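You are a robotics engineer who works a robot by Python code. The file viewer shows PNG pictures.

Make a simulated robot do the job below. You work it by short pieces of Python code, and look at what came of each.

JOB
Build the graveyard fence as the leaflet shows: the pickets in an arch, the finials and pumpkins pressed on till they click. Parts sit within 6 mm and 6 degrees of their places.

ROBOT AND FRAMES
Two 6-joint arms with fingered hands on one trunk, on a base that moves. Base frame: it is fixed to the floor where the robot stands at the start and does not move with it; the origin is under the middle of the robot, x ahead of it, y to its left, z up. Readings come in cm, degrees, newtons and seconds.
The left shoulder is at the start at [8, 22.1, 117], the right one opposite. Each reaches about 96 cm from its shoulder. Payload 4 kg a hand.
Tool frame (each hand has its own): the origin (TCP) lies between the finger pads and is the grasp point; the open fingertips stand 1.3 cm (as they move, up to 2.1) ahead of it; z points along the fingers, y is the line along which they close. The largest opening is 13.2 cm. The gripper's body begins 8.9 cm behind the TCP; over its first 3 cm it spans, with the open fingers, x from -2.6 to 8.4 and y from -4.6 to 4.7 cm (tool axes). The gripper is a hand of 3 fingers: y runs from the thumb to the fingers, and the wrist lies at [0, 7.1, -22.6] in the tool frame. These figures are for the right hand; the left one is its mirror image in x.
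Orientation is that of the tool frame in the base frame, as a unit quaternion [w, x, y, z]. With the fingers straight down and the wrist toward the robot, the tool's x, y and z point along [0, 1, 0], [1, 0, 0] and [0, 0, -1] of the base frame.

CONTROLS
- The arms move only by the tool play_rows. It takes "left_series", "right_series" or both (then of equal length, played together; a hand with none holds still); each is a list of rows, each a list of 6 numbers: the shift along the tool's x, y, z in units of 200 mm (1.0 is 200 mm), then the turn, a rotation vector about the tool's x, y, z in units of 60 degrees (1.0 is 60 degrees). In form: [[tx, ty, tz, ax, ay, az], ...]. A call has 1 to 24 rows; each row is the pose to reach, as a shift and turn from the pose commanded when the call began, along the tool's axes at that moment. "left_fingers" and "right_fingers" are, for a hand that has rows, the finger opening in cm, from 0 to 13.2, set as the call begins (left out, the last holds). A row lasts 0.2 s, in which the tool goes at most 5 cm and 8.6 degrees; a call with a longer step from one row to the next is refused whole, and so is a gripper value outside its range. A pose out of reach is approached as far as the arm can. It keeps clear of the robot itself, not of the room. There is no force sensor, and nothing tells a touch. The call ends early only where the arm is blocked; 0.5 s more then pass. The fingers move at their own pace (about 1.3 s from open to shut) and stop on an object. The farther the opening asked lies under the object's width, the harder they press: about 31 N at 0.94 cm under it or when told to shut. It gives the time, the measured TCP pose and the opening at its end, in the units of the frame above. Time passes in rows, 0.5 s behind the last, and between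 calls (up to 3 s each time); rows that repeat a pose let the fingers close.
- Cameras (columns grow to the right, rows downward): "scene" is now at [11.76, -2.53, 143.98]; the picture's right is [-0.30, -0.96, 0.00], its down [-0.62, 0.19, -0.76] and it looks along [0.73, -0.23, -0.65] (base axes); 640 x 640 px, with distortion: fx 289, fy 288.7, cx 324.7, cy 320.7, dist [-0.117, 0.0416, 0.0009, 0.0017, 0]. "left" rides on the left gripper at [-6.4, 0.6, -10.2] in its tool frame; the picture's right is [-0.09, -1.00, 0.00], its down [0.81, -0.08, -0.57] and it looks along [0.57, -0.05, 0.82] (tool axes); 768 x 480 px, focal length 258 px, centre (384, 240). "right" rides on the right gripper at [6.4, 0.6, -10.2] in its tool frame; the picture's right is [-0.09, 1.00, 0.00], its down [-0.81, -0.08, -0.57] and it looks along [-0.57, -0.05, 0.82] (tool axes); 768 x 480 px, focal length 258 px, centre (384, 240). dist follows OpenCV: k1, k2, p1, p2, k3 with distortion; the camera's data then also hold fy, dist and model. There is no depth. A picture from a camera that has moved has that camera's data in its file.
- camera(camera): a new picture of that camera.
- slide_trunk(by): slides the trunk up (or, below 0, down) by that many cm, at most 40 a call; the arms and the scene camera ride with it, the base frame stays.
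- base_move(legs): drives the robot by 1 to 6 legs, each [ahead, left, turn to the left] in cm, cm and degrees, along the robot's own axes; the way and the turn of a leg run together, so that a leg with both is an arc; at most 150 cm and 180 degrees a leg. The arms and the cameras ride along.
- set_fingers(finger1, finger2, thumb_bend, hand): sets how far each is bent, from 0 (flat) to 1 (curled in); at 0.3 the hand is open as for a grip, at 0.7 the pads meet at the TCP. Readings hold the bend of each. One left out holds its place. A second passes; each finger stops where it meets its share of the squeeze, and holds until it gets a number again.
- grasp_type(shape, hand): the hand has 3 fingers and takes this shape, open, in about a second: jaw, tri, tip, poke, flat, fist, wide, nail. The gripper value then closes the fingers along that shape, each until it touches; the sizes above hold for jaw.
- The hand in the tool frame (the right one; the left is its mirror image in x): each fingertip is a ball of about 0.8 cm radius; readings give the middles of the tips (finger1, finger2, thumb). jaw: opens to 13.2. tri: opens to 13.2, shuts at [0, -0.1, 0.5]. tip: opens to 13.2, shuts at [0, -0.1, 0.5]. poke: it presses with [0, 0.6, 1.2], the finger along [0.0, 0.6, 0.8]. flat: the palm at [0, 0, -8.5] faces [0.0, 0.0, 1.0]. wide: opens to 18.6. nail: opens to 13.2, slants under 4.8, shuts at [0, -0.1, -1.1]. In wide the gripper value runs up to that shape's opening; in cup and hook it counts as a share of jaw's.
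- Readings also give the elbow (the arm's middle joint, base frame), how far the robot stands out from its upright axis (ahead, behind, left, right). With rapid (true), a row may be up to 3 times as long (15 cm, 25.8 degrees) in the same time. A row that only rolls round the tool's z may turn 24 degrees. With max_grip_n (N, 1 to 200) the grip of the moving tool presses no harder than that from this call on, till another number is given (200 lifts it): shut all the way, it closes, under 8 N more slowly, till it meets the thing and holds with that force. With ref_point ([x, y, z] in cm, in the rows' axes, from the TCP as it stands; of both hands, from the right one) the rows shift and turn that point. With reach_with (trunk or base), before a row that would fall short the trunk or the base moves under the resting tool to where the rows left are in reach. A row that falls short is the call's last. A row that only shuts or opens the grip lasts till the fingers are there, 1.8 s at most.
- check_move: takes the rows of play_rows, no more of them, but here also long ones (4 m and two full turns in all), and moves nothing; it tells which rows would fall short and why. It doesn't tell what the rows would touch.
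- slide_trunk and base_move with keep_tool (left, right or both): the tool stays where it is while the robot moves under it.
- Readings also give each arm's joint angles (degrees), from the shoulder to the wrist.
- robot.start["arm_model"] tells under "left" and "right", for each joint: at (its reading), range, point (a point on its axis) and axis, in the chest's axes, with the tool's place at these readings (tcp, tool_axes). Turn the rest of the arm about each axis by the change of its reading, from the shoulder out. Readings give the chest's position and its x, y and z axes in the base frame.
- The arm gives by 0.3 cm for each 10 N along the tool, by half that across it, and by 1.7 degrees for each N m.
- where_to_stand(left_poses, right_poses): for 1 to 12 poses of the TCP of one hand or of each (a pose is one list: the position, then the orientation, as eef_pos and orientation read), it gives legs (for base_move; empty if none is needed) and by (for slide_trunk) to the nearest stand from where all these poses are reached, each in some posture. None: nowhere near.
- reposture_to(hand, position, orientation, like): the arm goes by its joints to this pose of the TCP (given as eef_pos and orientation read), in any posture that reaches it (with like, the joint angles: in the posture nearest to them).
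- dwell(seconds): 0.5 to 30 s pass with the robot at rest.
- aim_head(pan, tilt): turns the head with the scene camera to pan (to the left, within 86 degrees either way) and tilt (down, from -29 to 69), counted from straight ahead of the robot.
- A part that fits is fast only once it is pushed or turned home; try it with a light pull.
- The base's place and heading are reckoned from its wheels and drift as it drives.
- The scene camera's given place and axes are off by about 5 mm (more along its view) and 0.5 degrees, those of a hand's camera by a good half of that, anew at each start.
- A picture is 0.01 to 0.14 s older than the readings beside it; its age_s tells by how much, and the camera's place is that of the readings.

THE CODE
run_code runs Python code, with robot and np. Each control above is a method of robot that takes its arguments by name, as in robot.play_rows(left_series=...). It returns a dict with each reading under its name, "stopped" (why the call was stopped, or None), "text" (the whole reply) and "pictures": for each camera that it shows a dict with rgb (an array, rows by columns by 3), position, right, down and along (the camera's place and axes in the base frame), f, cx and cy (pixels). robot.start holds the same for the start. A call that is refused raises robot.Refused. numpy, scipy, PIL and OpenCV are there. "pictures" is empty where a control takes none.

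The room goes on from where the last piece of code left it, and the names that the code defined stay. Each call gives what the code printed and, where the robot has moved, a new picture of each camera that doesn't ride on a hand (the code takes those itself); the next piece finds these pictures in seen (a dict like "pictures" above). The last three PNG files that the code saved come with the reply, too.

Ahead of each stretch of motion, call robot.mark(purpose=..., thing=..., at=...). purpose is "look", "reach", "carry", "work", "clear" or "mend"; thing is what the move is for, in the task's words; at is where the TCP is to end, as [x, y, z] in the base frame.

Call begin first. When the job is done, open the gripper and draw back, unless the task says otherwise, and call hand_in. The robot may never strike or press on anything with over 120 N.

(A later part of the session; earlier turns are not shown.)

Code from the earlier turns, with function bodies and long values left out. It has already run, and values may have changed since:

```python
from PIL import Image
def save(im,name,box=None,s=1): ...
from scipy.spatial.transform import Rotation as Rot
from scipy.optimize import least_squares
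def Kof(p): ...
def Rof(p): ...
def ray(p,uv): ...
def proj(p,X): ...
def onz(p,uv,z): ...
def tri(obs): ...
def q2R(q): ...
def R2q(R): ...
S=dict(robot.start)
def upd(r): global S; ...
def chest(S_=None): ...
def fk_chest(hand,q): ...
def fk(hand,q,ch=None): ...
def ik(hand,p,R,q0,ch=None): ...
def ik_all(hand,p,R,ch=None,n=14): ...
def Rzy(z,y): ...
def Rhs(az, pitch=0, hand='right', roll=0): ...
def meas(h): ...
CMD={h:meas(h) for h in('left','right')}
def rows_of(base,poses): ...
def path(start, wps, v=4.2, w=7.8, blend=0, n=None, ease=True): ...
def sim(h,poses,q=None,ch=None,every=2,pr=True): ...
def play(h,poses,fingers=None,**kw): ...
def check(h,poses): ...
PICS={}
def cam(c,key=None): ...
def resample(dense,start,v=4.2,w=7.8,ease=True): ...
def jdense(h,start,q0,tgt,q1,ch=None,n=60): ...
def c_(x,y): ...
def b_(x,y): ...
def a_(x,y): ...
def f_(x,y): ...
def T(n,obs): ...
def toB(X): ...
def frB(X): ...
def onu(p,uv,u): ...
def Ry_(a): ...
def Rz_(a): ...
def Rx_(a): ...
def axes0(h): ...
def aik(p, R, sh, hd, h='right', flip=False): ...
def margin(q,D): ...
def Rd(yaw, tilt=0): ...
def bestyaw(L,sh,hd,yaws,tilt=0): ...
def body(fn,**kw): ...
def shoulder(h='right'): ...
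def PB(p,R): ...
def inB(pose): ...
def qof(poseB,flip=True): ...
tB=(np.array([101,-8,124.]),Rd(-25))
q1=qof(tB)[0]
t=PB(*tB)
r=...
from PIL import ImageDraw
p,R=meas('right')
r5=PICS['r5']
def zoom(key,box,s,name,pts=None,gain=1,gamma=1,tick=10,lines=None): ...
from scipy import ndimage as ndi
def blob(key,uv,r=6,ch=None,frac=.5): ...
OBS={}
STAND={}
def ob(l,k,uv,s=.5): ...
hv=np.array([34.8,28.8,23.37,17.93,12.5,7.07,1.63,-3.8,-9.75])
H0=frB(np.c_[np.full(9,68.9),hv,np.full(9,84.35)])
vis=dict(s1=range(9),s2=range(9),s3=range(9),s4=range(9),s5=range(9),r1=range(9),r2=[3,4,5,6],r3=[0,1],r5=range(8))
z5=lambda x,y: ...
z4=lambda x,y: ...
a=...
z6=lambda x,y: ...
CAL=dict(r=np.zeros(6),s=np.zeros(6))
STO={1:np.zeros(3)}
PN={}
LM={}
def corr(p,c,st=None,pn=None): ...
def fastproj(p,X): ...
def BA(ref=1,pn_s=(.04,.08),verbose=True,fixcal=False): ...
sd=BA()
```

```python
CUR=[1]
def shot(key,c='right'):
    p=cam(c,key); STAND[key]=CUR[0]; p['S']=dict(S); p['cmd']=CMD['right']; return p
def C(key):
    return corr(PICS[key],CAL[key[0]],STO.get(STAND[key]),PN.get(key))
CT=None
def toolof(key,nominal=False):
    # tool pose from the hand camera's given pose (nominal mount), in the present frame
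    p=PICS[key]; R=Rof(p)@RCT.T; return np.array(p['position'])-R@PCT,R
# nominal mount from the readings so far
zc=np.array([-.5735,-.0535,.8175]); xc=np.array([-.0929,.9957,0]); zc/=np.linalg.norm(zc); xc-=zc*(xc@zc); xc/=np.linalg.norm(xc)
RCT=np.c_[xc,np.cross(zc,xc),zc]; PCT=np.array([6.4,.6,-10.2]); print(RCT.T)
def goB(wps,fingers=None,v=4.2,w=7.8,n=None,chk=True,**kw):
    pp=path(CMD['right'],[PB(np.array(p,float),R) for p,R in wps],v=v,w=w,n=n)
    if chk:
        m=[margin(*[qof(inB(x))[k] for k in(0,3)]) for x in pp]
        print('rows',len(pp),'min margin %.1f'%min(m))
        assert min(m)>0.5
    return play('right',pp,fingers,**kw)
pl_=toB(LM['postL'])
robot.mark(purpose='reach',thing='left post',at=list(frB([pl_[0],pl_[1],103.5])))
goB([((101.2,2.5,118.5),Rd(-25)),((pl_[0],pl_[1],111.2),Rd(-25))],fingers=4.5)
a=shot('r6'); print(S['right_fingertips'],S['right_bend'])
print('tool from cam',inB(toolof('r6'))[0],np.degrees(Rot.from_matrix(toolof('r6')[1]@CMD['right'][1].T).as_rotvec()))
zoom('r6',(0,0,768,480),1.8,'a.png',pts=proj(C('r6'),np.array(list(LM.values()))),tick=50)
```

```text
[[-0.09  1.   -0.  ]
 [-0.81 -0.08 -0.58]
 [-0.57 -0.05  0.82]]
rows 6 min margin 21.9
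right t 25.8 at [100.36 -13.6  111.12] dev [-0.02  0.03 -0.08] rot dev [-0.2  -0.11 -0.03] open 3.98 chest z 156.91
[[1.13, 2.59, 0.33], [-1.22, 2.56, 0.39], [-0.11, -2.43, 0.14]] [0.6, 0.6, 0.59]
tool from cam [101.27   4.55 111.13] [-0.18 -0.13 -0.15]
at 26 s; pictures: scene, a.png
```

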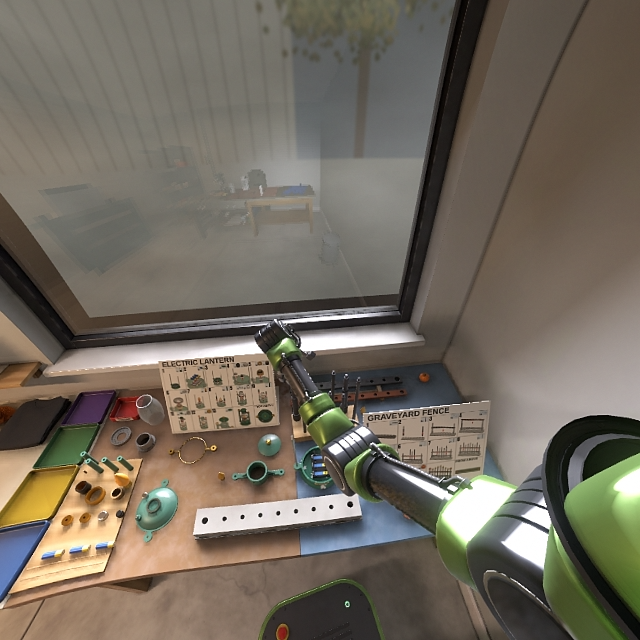

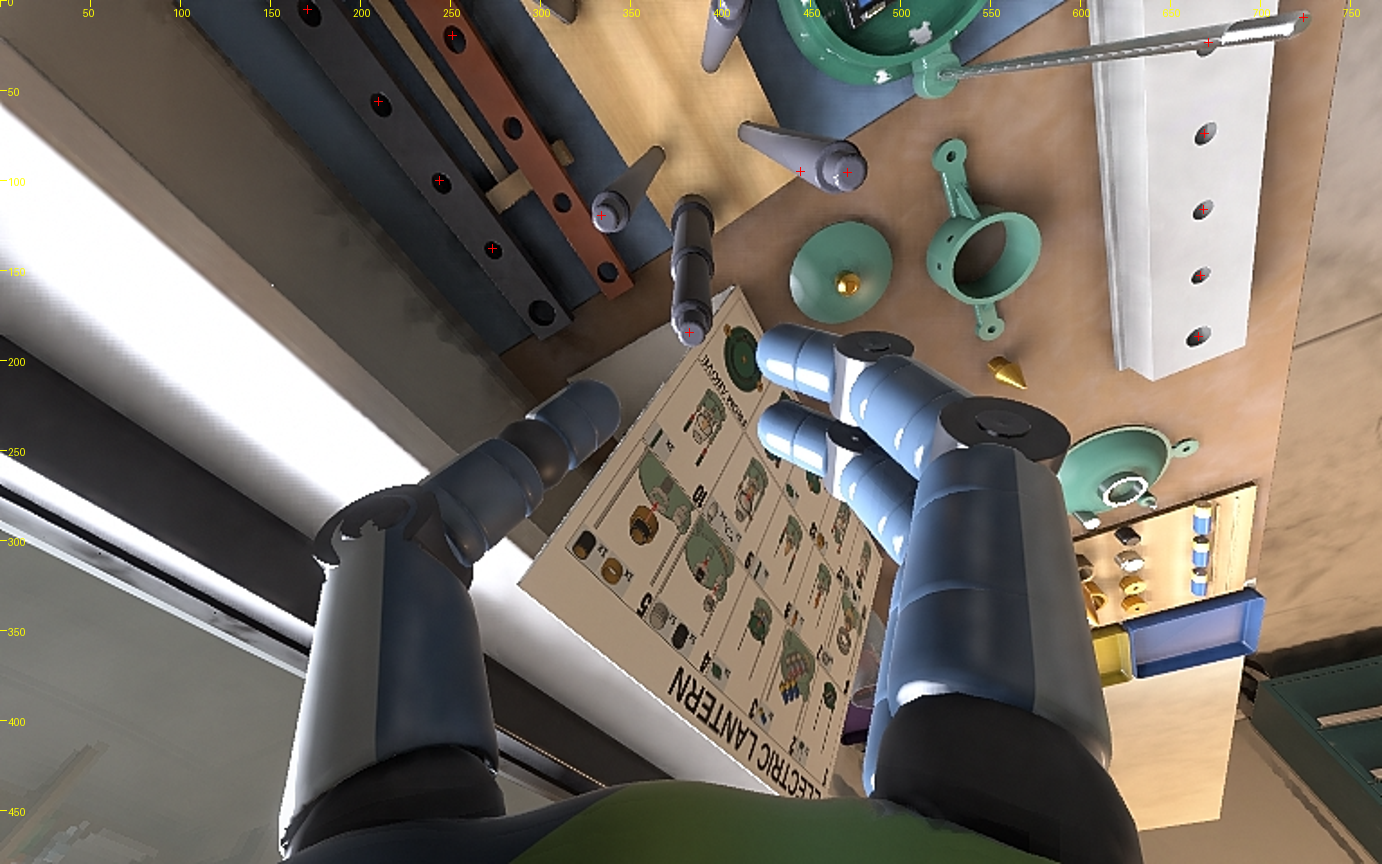

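```python
def camT():
    # calibrated hand camera in the tool frame
    return corr(dict(position=PCT,right=RCT[:,0],down=RCT[:,1],along=RCT[:,2],f=258.1,cx=384.,cy=240.),CAL['r'])
def onplane(p,uv,n,d):
    r_=ray(p,uv);o=np.array(p['position']);n=np.array(n,float);return o+r_*(d-o@n)/(r_@n)
ct=camT()
for n,uv,x in [('PIP open',(589.5,240.5),2.45),('DIP open',(564,189.5),2.25),('PIP .6',(556.5,235),2.45),('DIP .6',(488,191.5),2.25)]: print(n,onplane(ct,uv,[1,0,0],x))
def circle(c,r,ax=(0,0,1),n=48):
    ax=np.array(ax,float);ax/=np.linalg.norm(ax);a=np.cross(ax,[.3,.9,.1]);a/=np.linalg.norm(a);b=np.cross(ax,a);t=np.linspace(0,2*np.pi,n+1)
    return np.array(c)+r*(np.outer(np.cos(t),a)+np.outer(np.sin(t),b))
def ballc(p,c,r): 
    d=np.array(c)-p['position'];D=np.linalg.norm(d);d/=D; return proj(p,circle(np.array(c)-d*r*r/D,r*np.sqrt(1-r*r/D/D),d))
L=[ballc(ct,t,.85) for t in S['right_fingertips']]
zoom('r6',(280,70,500,280),6,'a.png',lines=L,gamma=.7)
zoom('r6',(150,0,370,200),6,'b.png',gamma=.6)
zoom('r6',(520,0,740,230),5,'c.png')
```

```text
PIP open [ 2.45  5.28 -5.32]
DIP open [ 2.25  6.48 -2.2 ]
PIP .6 [ 2.45  4.69 -5.  ]
DIP .6 [ 2.25  4.07 -1.86]
at 26 s; pictures: a.png, b.png, c.png
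```

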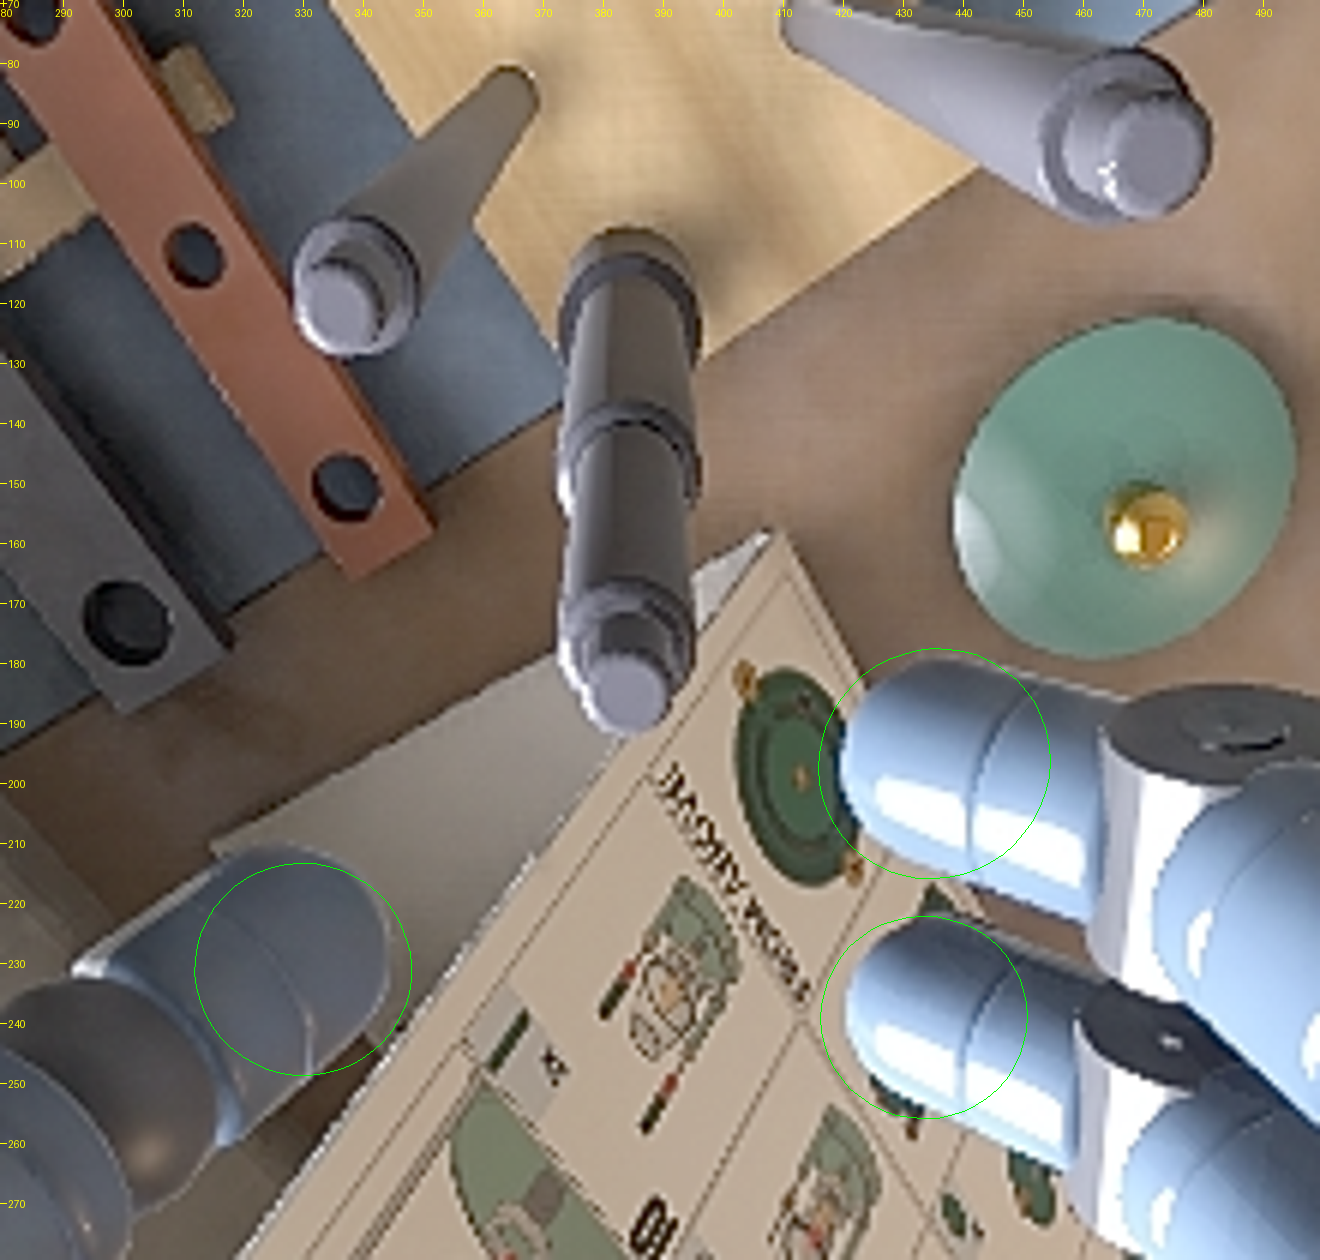

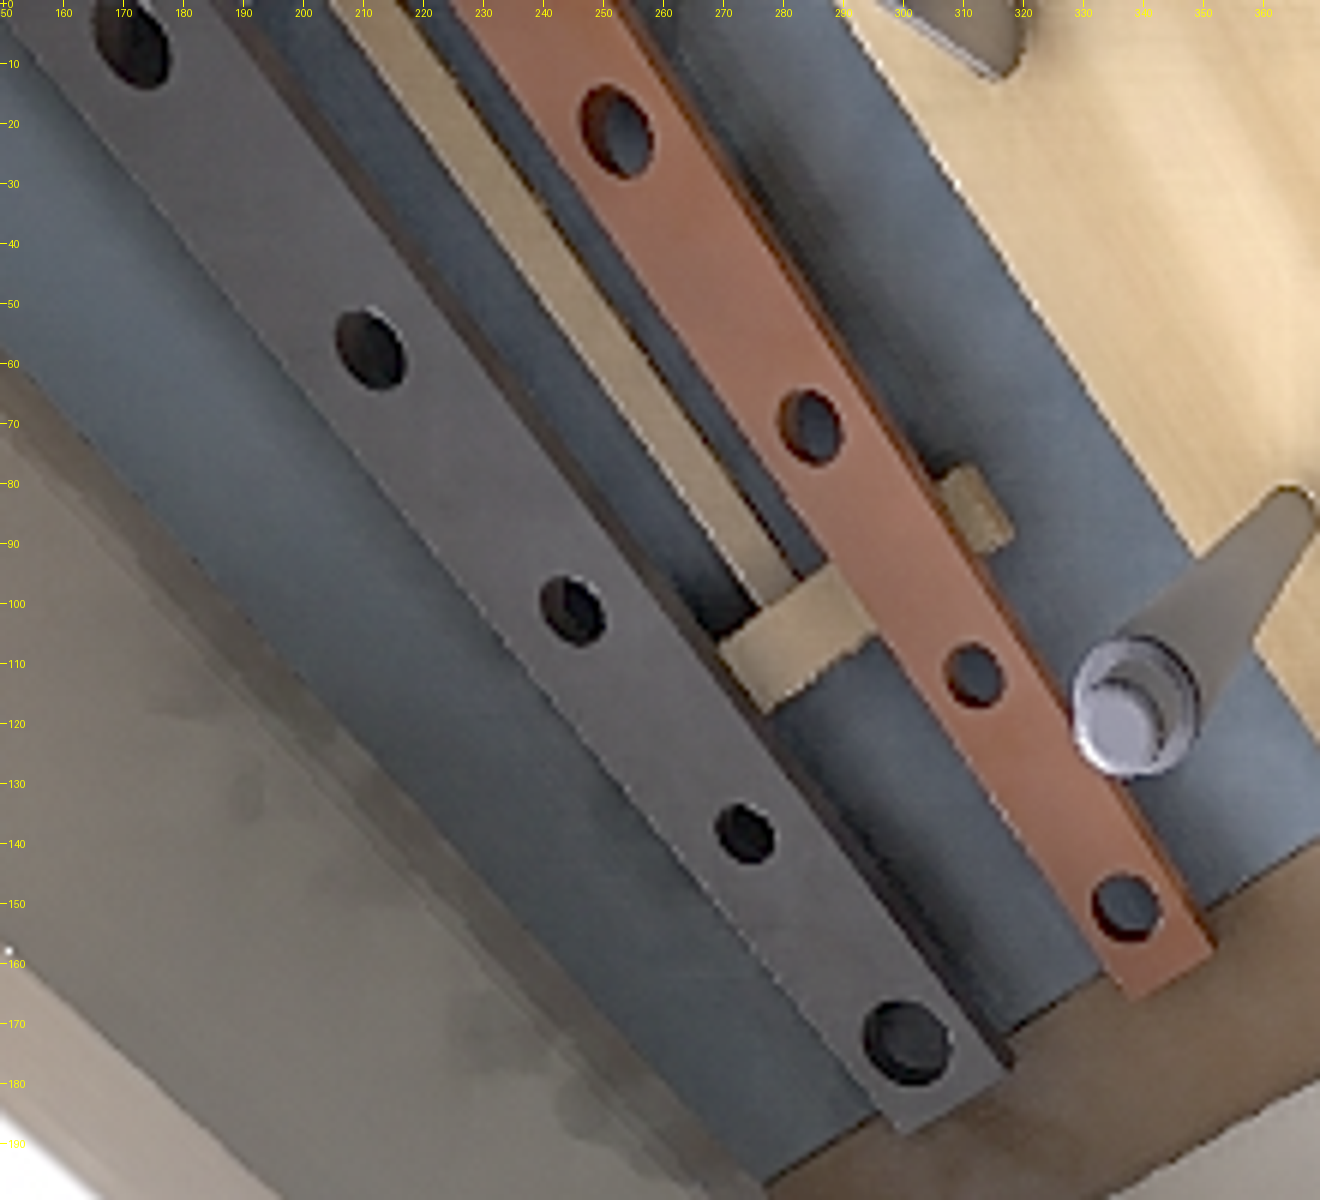

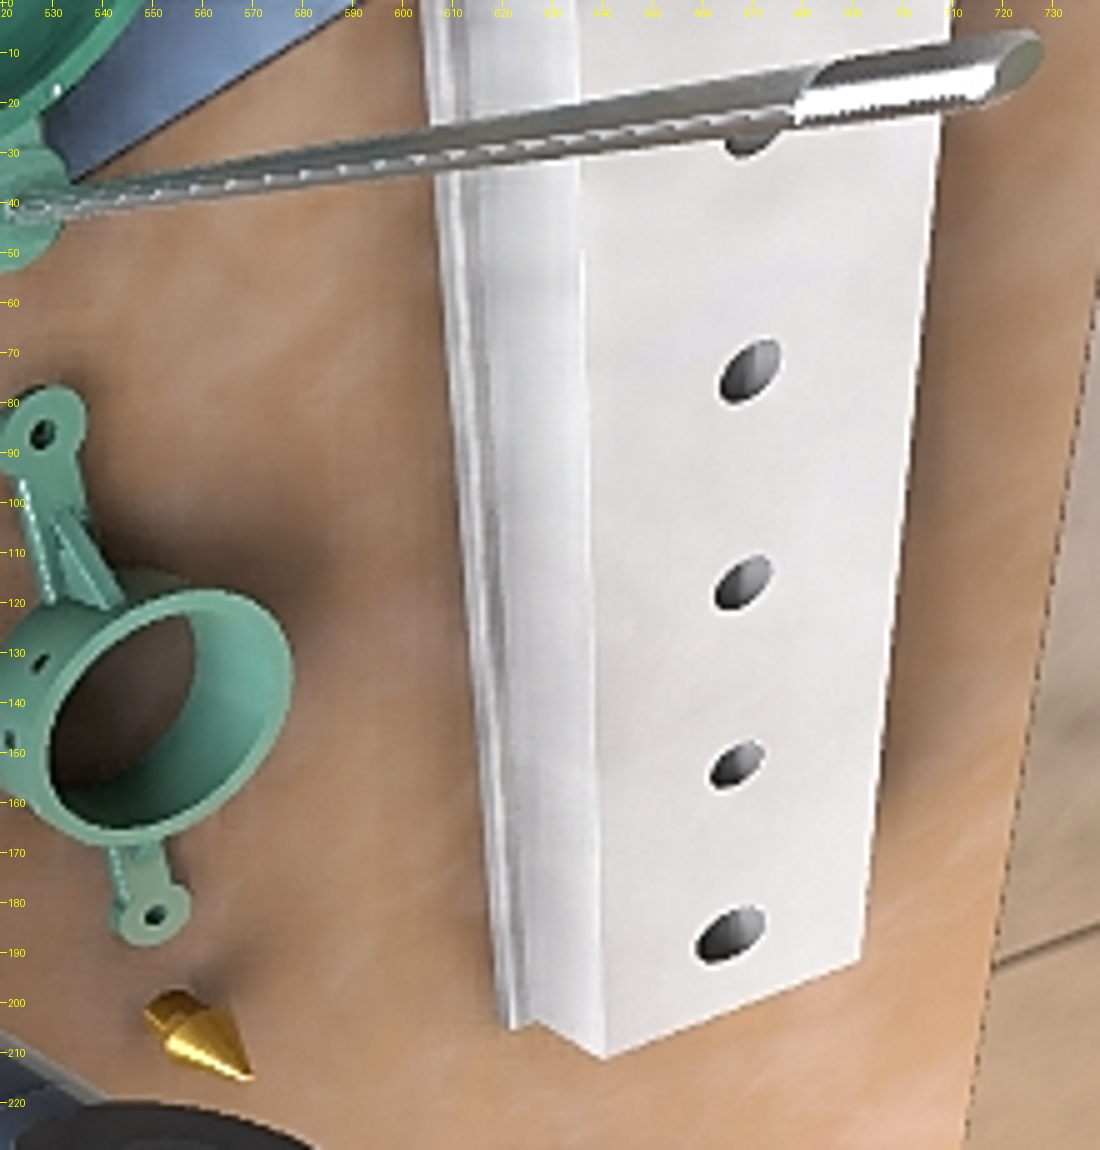

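```python
def Z(box,s): return lambda x,y:(box[0]+x/s-.5,box[1]+y/s-.5)
za,zb,zc_=Z((280,70),6),Z((150,0),6),Z((520,0),5)
ob('postL','r6',za(631,692),.3);ob('P2','r6',za(337,303),.3);ob('P1','r6',za(1157,150),.3)
for i,xy in enumerate([(907,1043),(745,833),(573,611),(371,348)]): ob('D%d'%(i+1),'r6',zb(*xy),.3)
for i,xy in enumerate([(1127,908),(975,676),(812,427),(618,132)]): ob('E%d'%(i+1),'r6',zb(*xy),.3)
for i,xy in enumerate([(730,935),(737,765),(742,583),(750,371)]): ob('H%d'%(i+1),'r6',zc_(*xy),.3)
ob('rodL','r6',zc_(1020,58),.6)
ob('finL','r6',zc_(253,1080),.6); ob('finL','s1',(195.6,324.5),.8); ob('finL','r1',f_(491,368),.8); ob('finL','r2',f_(62,457),.8)
sd=BA()
for n in LM: print(n,toB(LM[n]),sd[n])
c6=C('r6')
def prof(p,top,pr,ax=(0,0,1)):
    ax=np.array(ax,float); return [proj(p,circle(np.array(top)-ax*d,r,ax)) for d,r in pr]
L=prof(c6,LM['postL'],[(0,.4),(1.2,.7),(8.4,.9),(18.4,1.25),(22.4,1.25)])+prof(c6,LM['P2'],[(0,.35),(1.2,.6),(22.8,.6)])+prof(c6,LM['P1'],[(0,.35),(1.2,.6),(25.3,.6)])
zoom('r6',(315,65,495,200),8,'a.png',lines=L,gamma=.7)
L=[proj(c6,circle(LM['D1'],1.05)),proj(c6,circle(LM['D2'],.7)),proj(c6,circle(LM['E1'],.8)),proj(c6,circle(LM['E2'],.7))]
zoom('r6',(255,95,365,195),10,'b.png',lines=L,gamma=.6)
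L=[proj(c6,circle(LM['H1'],.9)),proj(c6,circle(LM['H2'],.65)),proj(c6,circle(LM['H3'],.65))]
zoom('r6',(635,100,705,200),10,'c.png',lines=L)
```

```text
cost 75.28320712933532 n 227 cal {'r': array([ 0.16,  0.08, -0.07,  0.3 , -0.02,  0.04]), 's': array([ 0.32,  0.02, -0.26, -0.26, -0.02,  0.09])} sd [0.06 0.08 0.12 0.08 0.06 0.1  0.23 0.2  0.18 0.12 0.13 0.11] stands {0: array([-0.65, -0.18,  0.06])}
r1 rms 0.34 pn [ 0.01 -0.    0.01 -0.01  0.06 -0.03] []
r2 rms 0.31 pn [ 0.    0.01 -0.03 -0.04 -0.12 -0.02] []
r3 rms 0.12 pn [ 0.   -0.01  0.01  0.08  0.05  0.03] []
r4 rms 0.14 pn [-0.01  0.   -0.   -0.01 -0.01  0.01] []
r5 rms 0.24 pn [ 0.03  0.01  0.01 -0.03  0.01 -0.02] []
r6 rms 0.08 pn [-0.03 -0.   -0.    0.04 -0.    0.03] []
s1 rms 0.34 pn [-0.   -0.    0.    0.01 -0.03  0.02] [('P1', [-0.1, -1.4])]
s2 rms 0.07 pn [-0.01 -0.   -0.    0.01 -0.03  0.01] []
s3 rms 0.08 pn [-0.    0.   -0.   -0.02 -0.    0.01] []
s4 rms 0.25 pn [ 0.01  0.    0.   -0.    0.04 -0.  ] []
s5 rms 0.09 pn [ 0.01 -0.   -0.01 -0.01  0.02 -0.03] []
H1 [68.58 34.97 83.76] [0.12 0.18 0.17]
H2 [68.57 28.96 83.78] [0.12 0.17 0.16]
H3 [68.57 23.44 83.79] [0.12 0.16 0.16]
H4 [68.58 17.95 83.78] [0.12 0.15 0.16]
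H5 [68.55 12.45 83.78] [0.12 0.14 0.16]
H6 [68.53  6.95 83.79] [0.12 0.14 0.15]
H7 [68.52  1.45 83.77] [0.12 0.13 0.15]
H8 [68.46 -4.15 83.83] [0.12 0.13 0.16]
H9 [ 68.49 -10.08  83.76] [0.13 0.13 0.17]
D2 [116.31  -1.11  82.68] [0.19 0.09 0.33]
D3 [116.32  -6.57  82.45] [0.17 0.09 0.3 ]
D4 [116.19 -12.06  82.48] [0.15 0.1  0.26]
D5 [116.12 -17.53  82.47] [0.24 0.12 0.54]
D6 [116.13 -23.04  82.23] [0.22 0.14 0.49]
D7 [115.94 -28.54  82.42] [0.2  0.16 0.44]
E4 [109.25 -11.93  82.38] [0.13 0.1  0.26]
E5 [109.16 -17.4   82.43] [0.18 0.11 0.47]
E6 [109.11 -22.93  82.25] [0.17 0.12 0.43]
postR [102.2  -13.66 106.16] [0.11 0.08 0.15]
T2 [102.01  -9.04 109.03] [0.11 0.08 0.15]
P5 [ 96.19 -11.74 104.16] [0.11 0.08 0.15]
P4 [ 95.88  -7.27 106.47] [0.11 0.09 0.15]
P3 [ 95.72  -2.64 104.07] [0.11 0.11 0.16]
P1 [ 95.31   1.99 109.06] [0.1  0.09 0.13]
P2 [101.47   0.03 106.48] [0.11 0.08 0.15]
postL [101.16   4.65 106.1 ] [0.11 0.1  0.16]
T1 [ 96.46 -16.32 111.52] [0.13 0.09 0.14]
LTL [ 86.88 -16.01 106.34] [0.25 0.11 0.15]
LBL [ 71.58 -15.83  80.47] [0.23 0.16 0.31]
seam [57.56  6.49 79.51] [0.14 0.17 0.19]
rackFL [93.15  6.17 83.58] [0.17 0.18 0.27]
rackBR [104.55 -18.15  83.58] [0.19 0.13 0.6 ]
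rodL [ 82.94   5.67 105.  ] [0.11 0.11 0.12]
LTR [ 85.89 -58.01 106.33] [0.32 0.25 0.18]
D1 [116.48   4.87  82.54] [0.28 0.11 0.55]
E1 [109.55   5.01  82.39] [0.22 0.12 0.59]
E2 [109.41  -0.97  82.51] [0.17 0.09 0.46]
E3 [109.35  -6.44  82.35] [0.15 0.1  0.39]
finL [82.51 32.02 84.76] [0.13 0.21 0.2 ]
at 26 s; pictures: a.png, b.png, c.png
```

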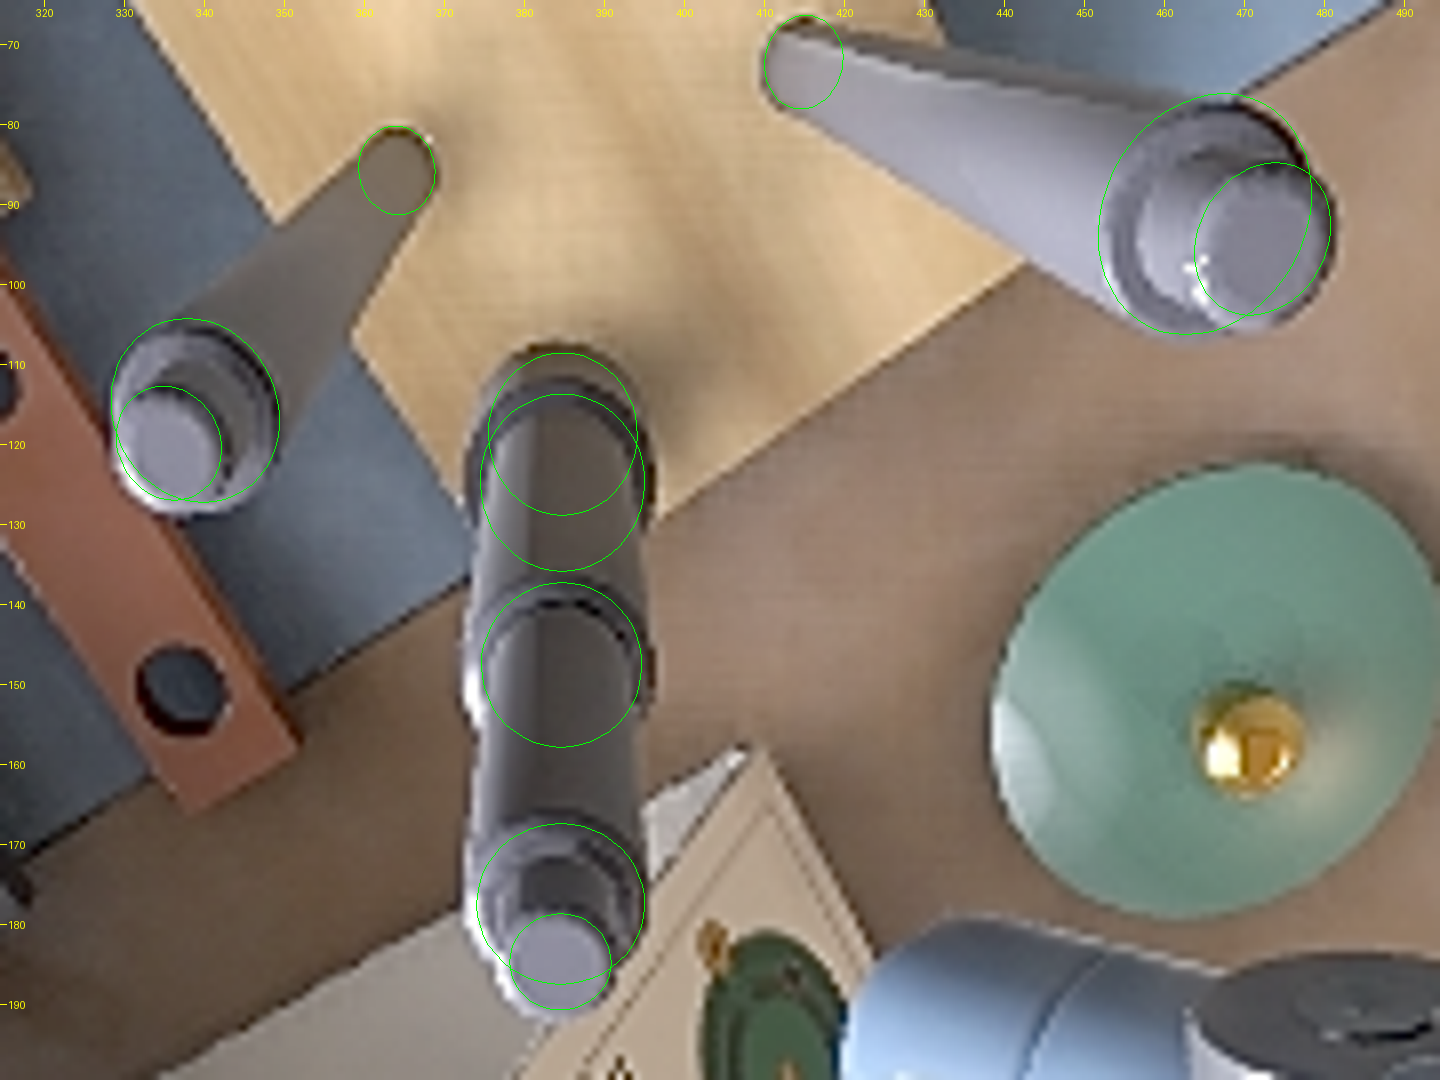

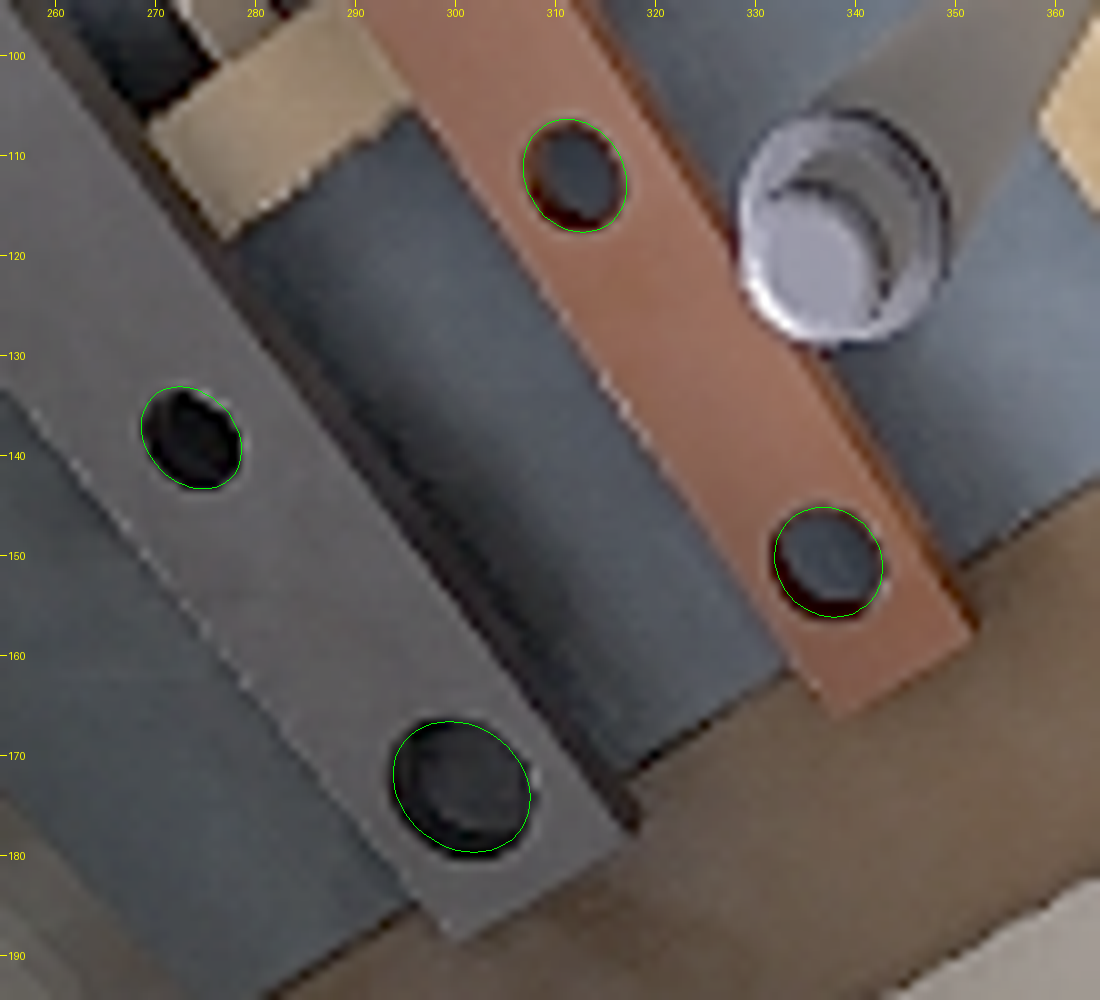

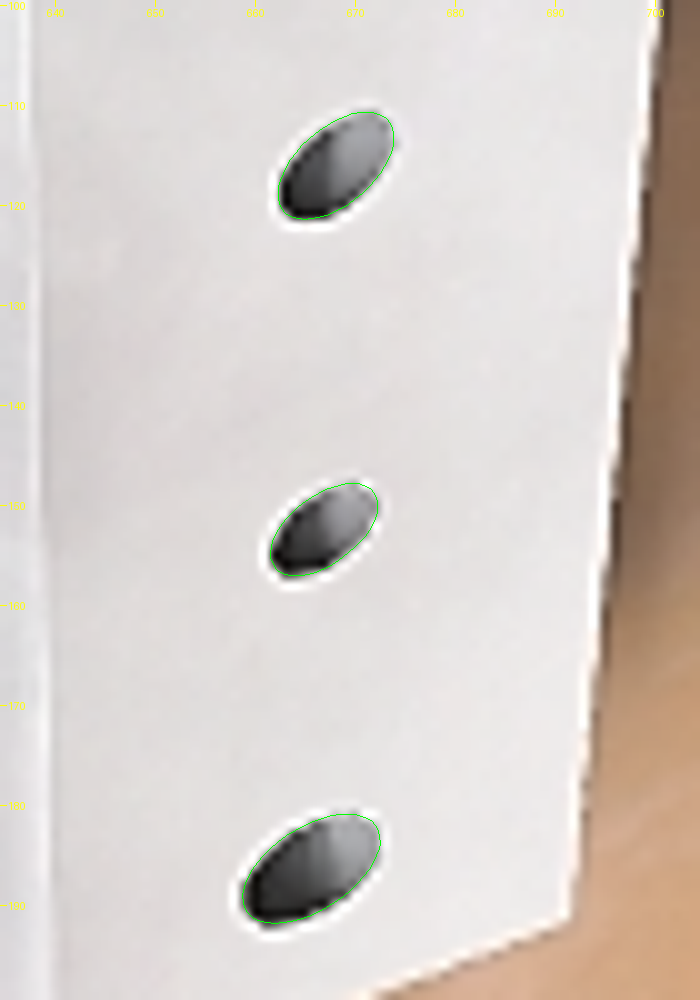

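```python
def hold(h='right',n=1,fingers=None,**kw): return play(h,[CMD[h]]*n,fingers,**kw)
R_=Rd(-25); top=toB(LM['postL']); g=np.array([top[0],top[1],103.65])-R_@[0,.23,0]
goB([(g,R_)],v=3,n=3)
shot('r7'); print('tool from cam',inB(toolof('r7'))[0],g,S['right_fingertips'])
PP=[(0,.45),(1.2,.75),(8.4,1.0),(18.4,1.4),(22.4,1.4)]
zoom('r7',(280,90,500,290),5,'a.png',lines=prof(C('r7'),LM['postL'],PP),gamma=.7)
tt=toolof('r7'); print('post in tool',tt[1].T@(LM['postL']-tt[0]))
e=proj(C('r7'),LM['postL']); print(e)
```

```text
rows 3 min margin 23.1
right t 27.1 at [100.65 -13.6  103.58] dev [ 0.1   0.04 -0.07] rot dev [-0.2  -0.11 -0.03] open 4.55 chest z 156.91
tool from cam [101.48   4.47 103.49] [101.36   4.55 103.65] [[1.26, 3.02, 0.5], [-1.2, 2.97, 0.62], [0.01, -3.04, 0.38]]
post in tool [-0.02  0.36 -2.61]
[389.23 261.89]
at 27 s; pictures: scene, a.png
```

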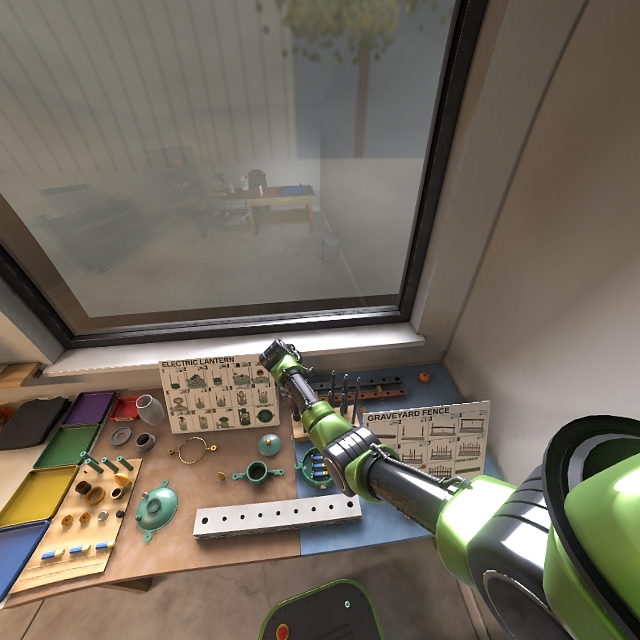

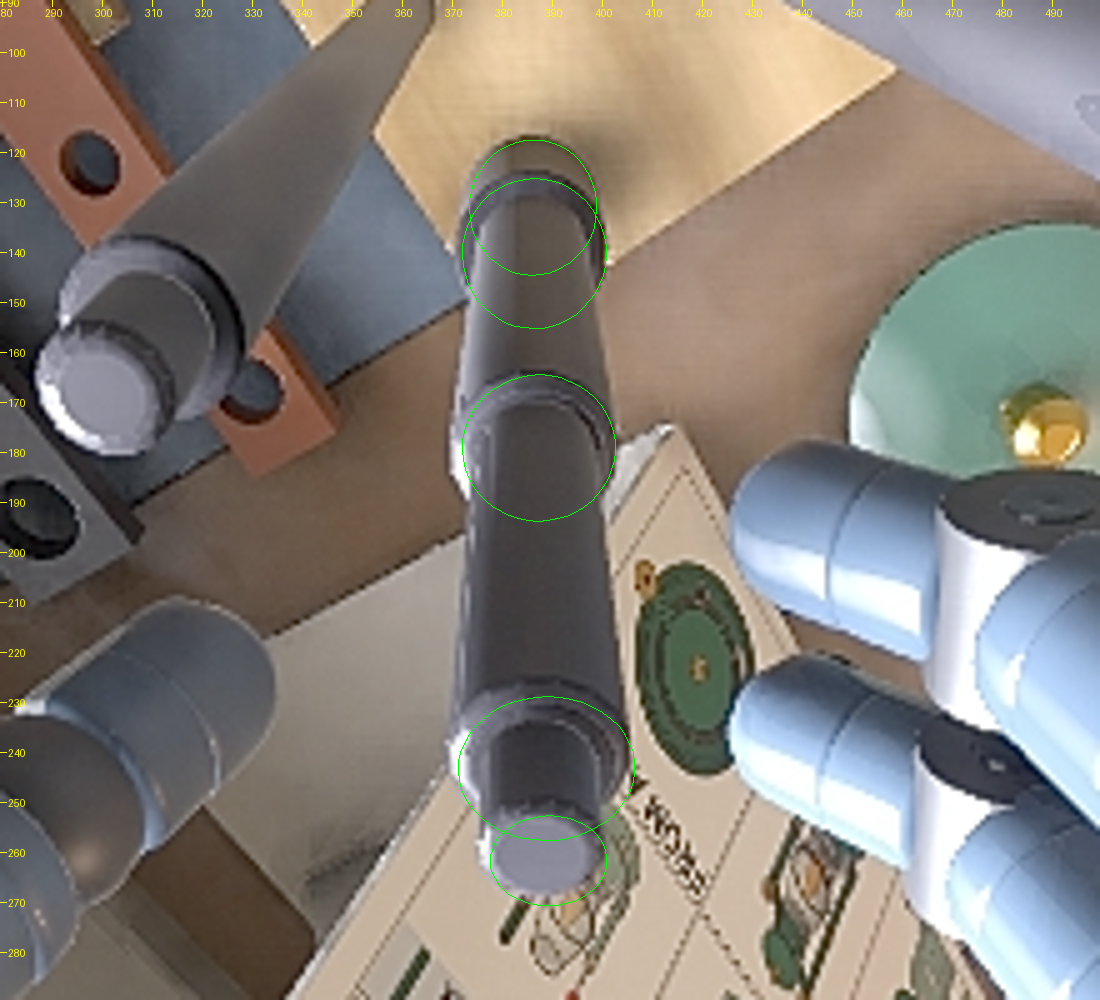

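```python
hold(fingers=0)
shot('r8'); print('tool from cam',inB(toolof('r8'))[0],S['right_fingertips'],S['right_bend'])
zoom('r8',(280,90,500,290),5,'a.png',lines=prof(C('r8'),LM['postL'],PP),gamma=.7)
```

```text
right t 30.2 at [100.65 -13.72 103.67] dev [ 0.1  -0.08  0.02] rot dev [-0.1  -0.05 -0.03] open 0.75 chest z 156.91
tool from cam [101.41   4.59 103.56] [[1.26, 1.0, 0.52], [-1.22, 0.69, 0.39], [-0.01, -1.1, 0.31]] [0.69, 0.71, 0.67]
at 30 s; pictures: scene, a.png
```

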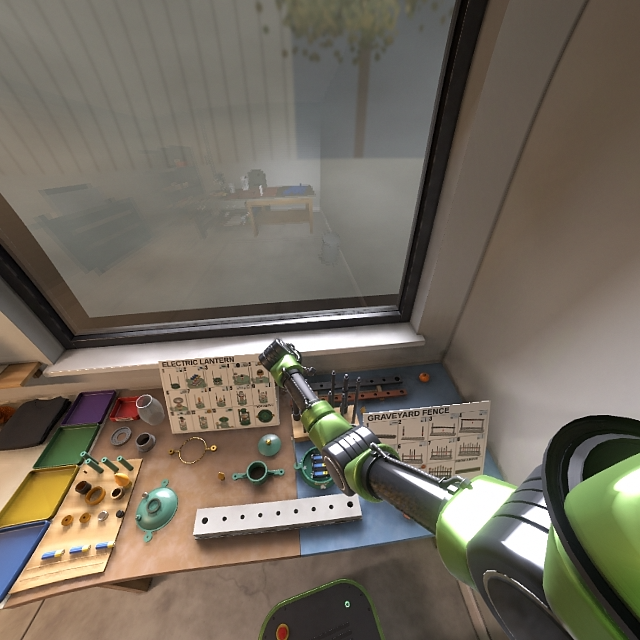

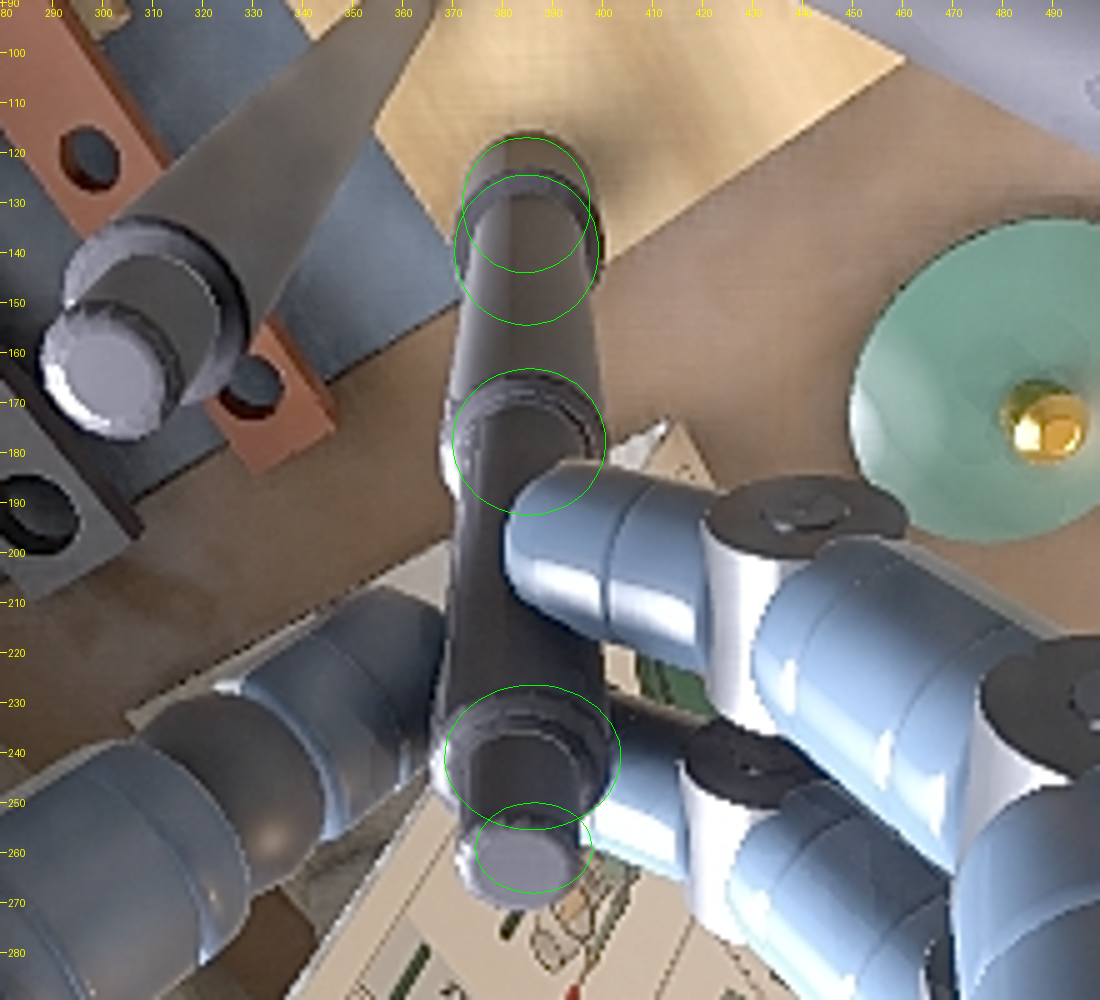

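```python
H1=toB(LM['H1'])
robot.mark(purpose='carry',thing='left post',at=list(frB([H1[0],H1[1],103.9])))
g0=inB(CMD['right'])[0]
pp=[PB(g0+[0,0,z],Rd(-25)) for z in(1,2.6,4.8,7)]
pp+=path(pp[-1],[PB(g0+[-3,6,9.5],Rd(-20)),PB(np.array([80,27,113.]),Rd(0)),PB(np.array([H1[0],H1[1],110.])-Rd(10)@[0,.2,0],Rd(10))],v=3.8)
print(len(pp),min(margin(*[qof(inB(x))[k] for k in(0,3)]) for x in pp))
play('right',pp)
shot('r9'); shot('s9','scene'); print('tool from cam',inB(toolof('r9'))[0],S['right_fingertips'])
zoom('r9',(280,60,500,290),5,'a.png',gamma=.8,pts=proj(C('r9'),np.array([LM['H%d'%i] for i in range(1,5)])))
zoom('s9',(130,380,290,560),6,'b.png')
save(PICS['r9']['rgb'],'c.png',None,1.5)
```

```text
18 25.398601423811158
right t 34.5 at [ 73.86  22.17 110.1 ] dev [-0.07  0.03  0.1 ] rot dev [ 0.16 -0.   -0.19] open 0.74 chest z 156.9
tool from cam [ 68.83  35.   109.98] [[1.26, 1.0, 0.52], [-1.22, 0.69, 0.39], [-0.03, -1.07, 0.15]]
at 34 s; pictures: scene, a.png, b.png, c.png
```

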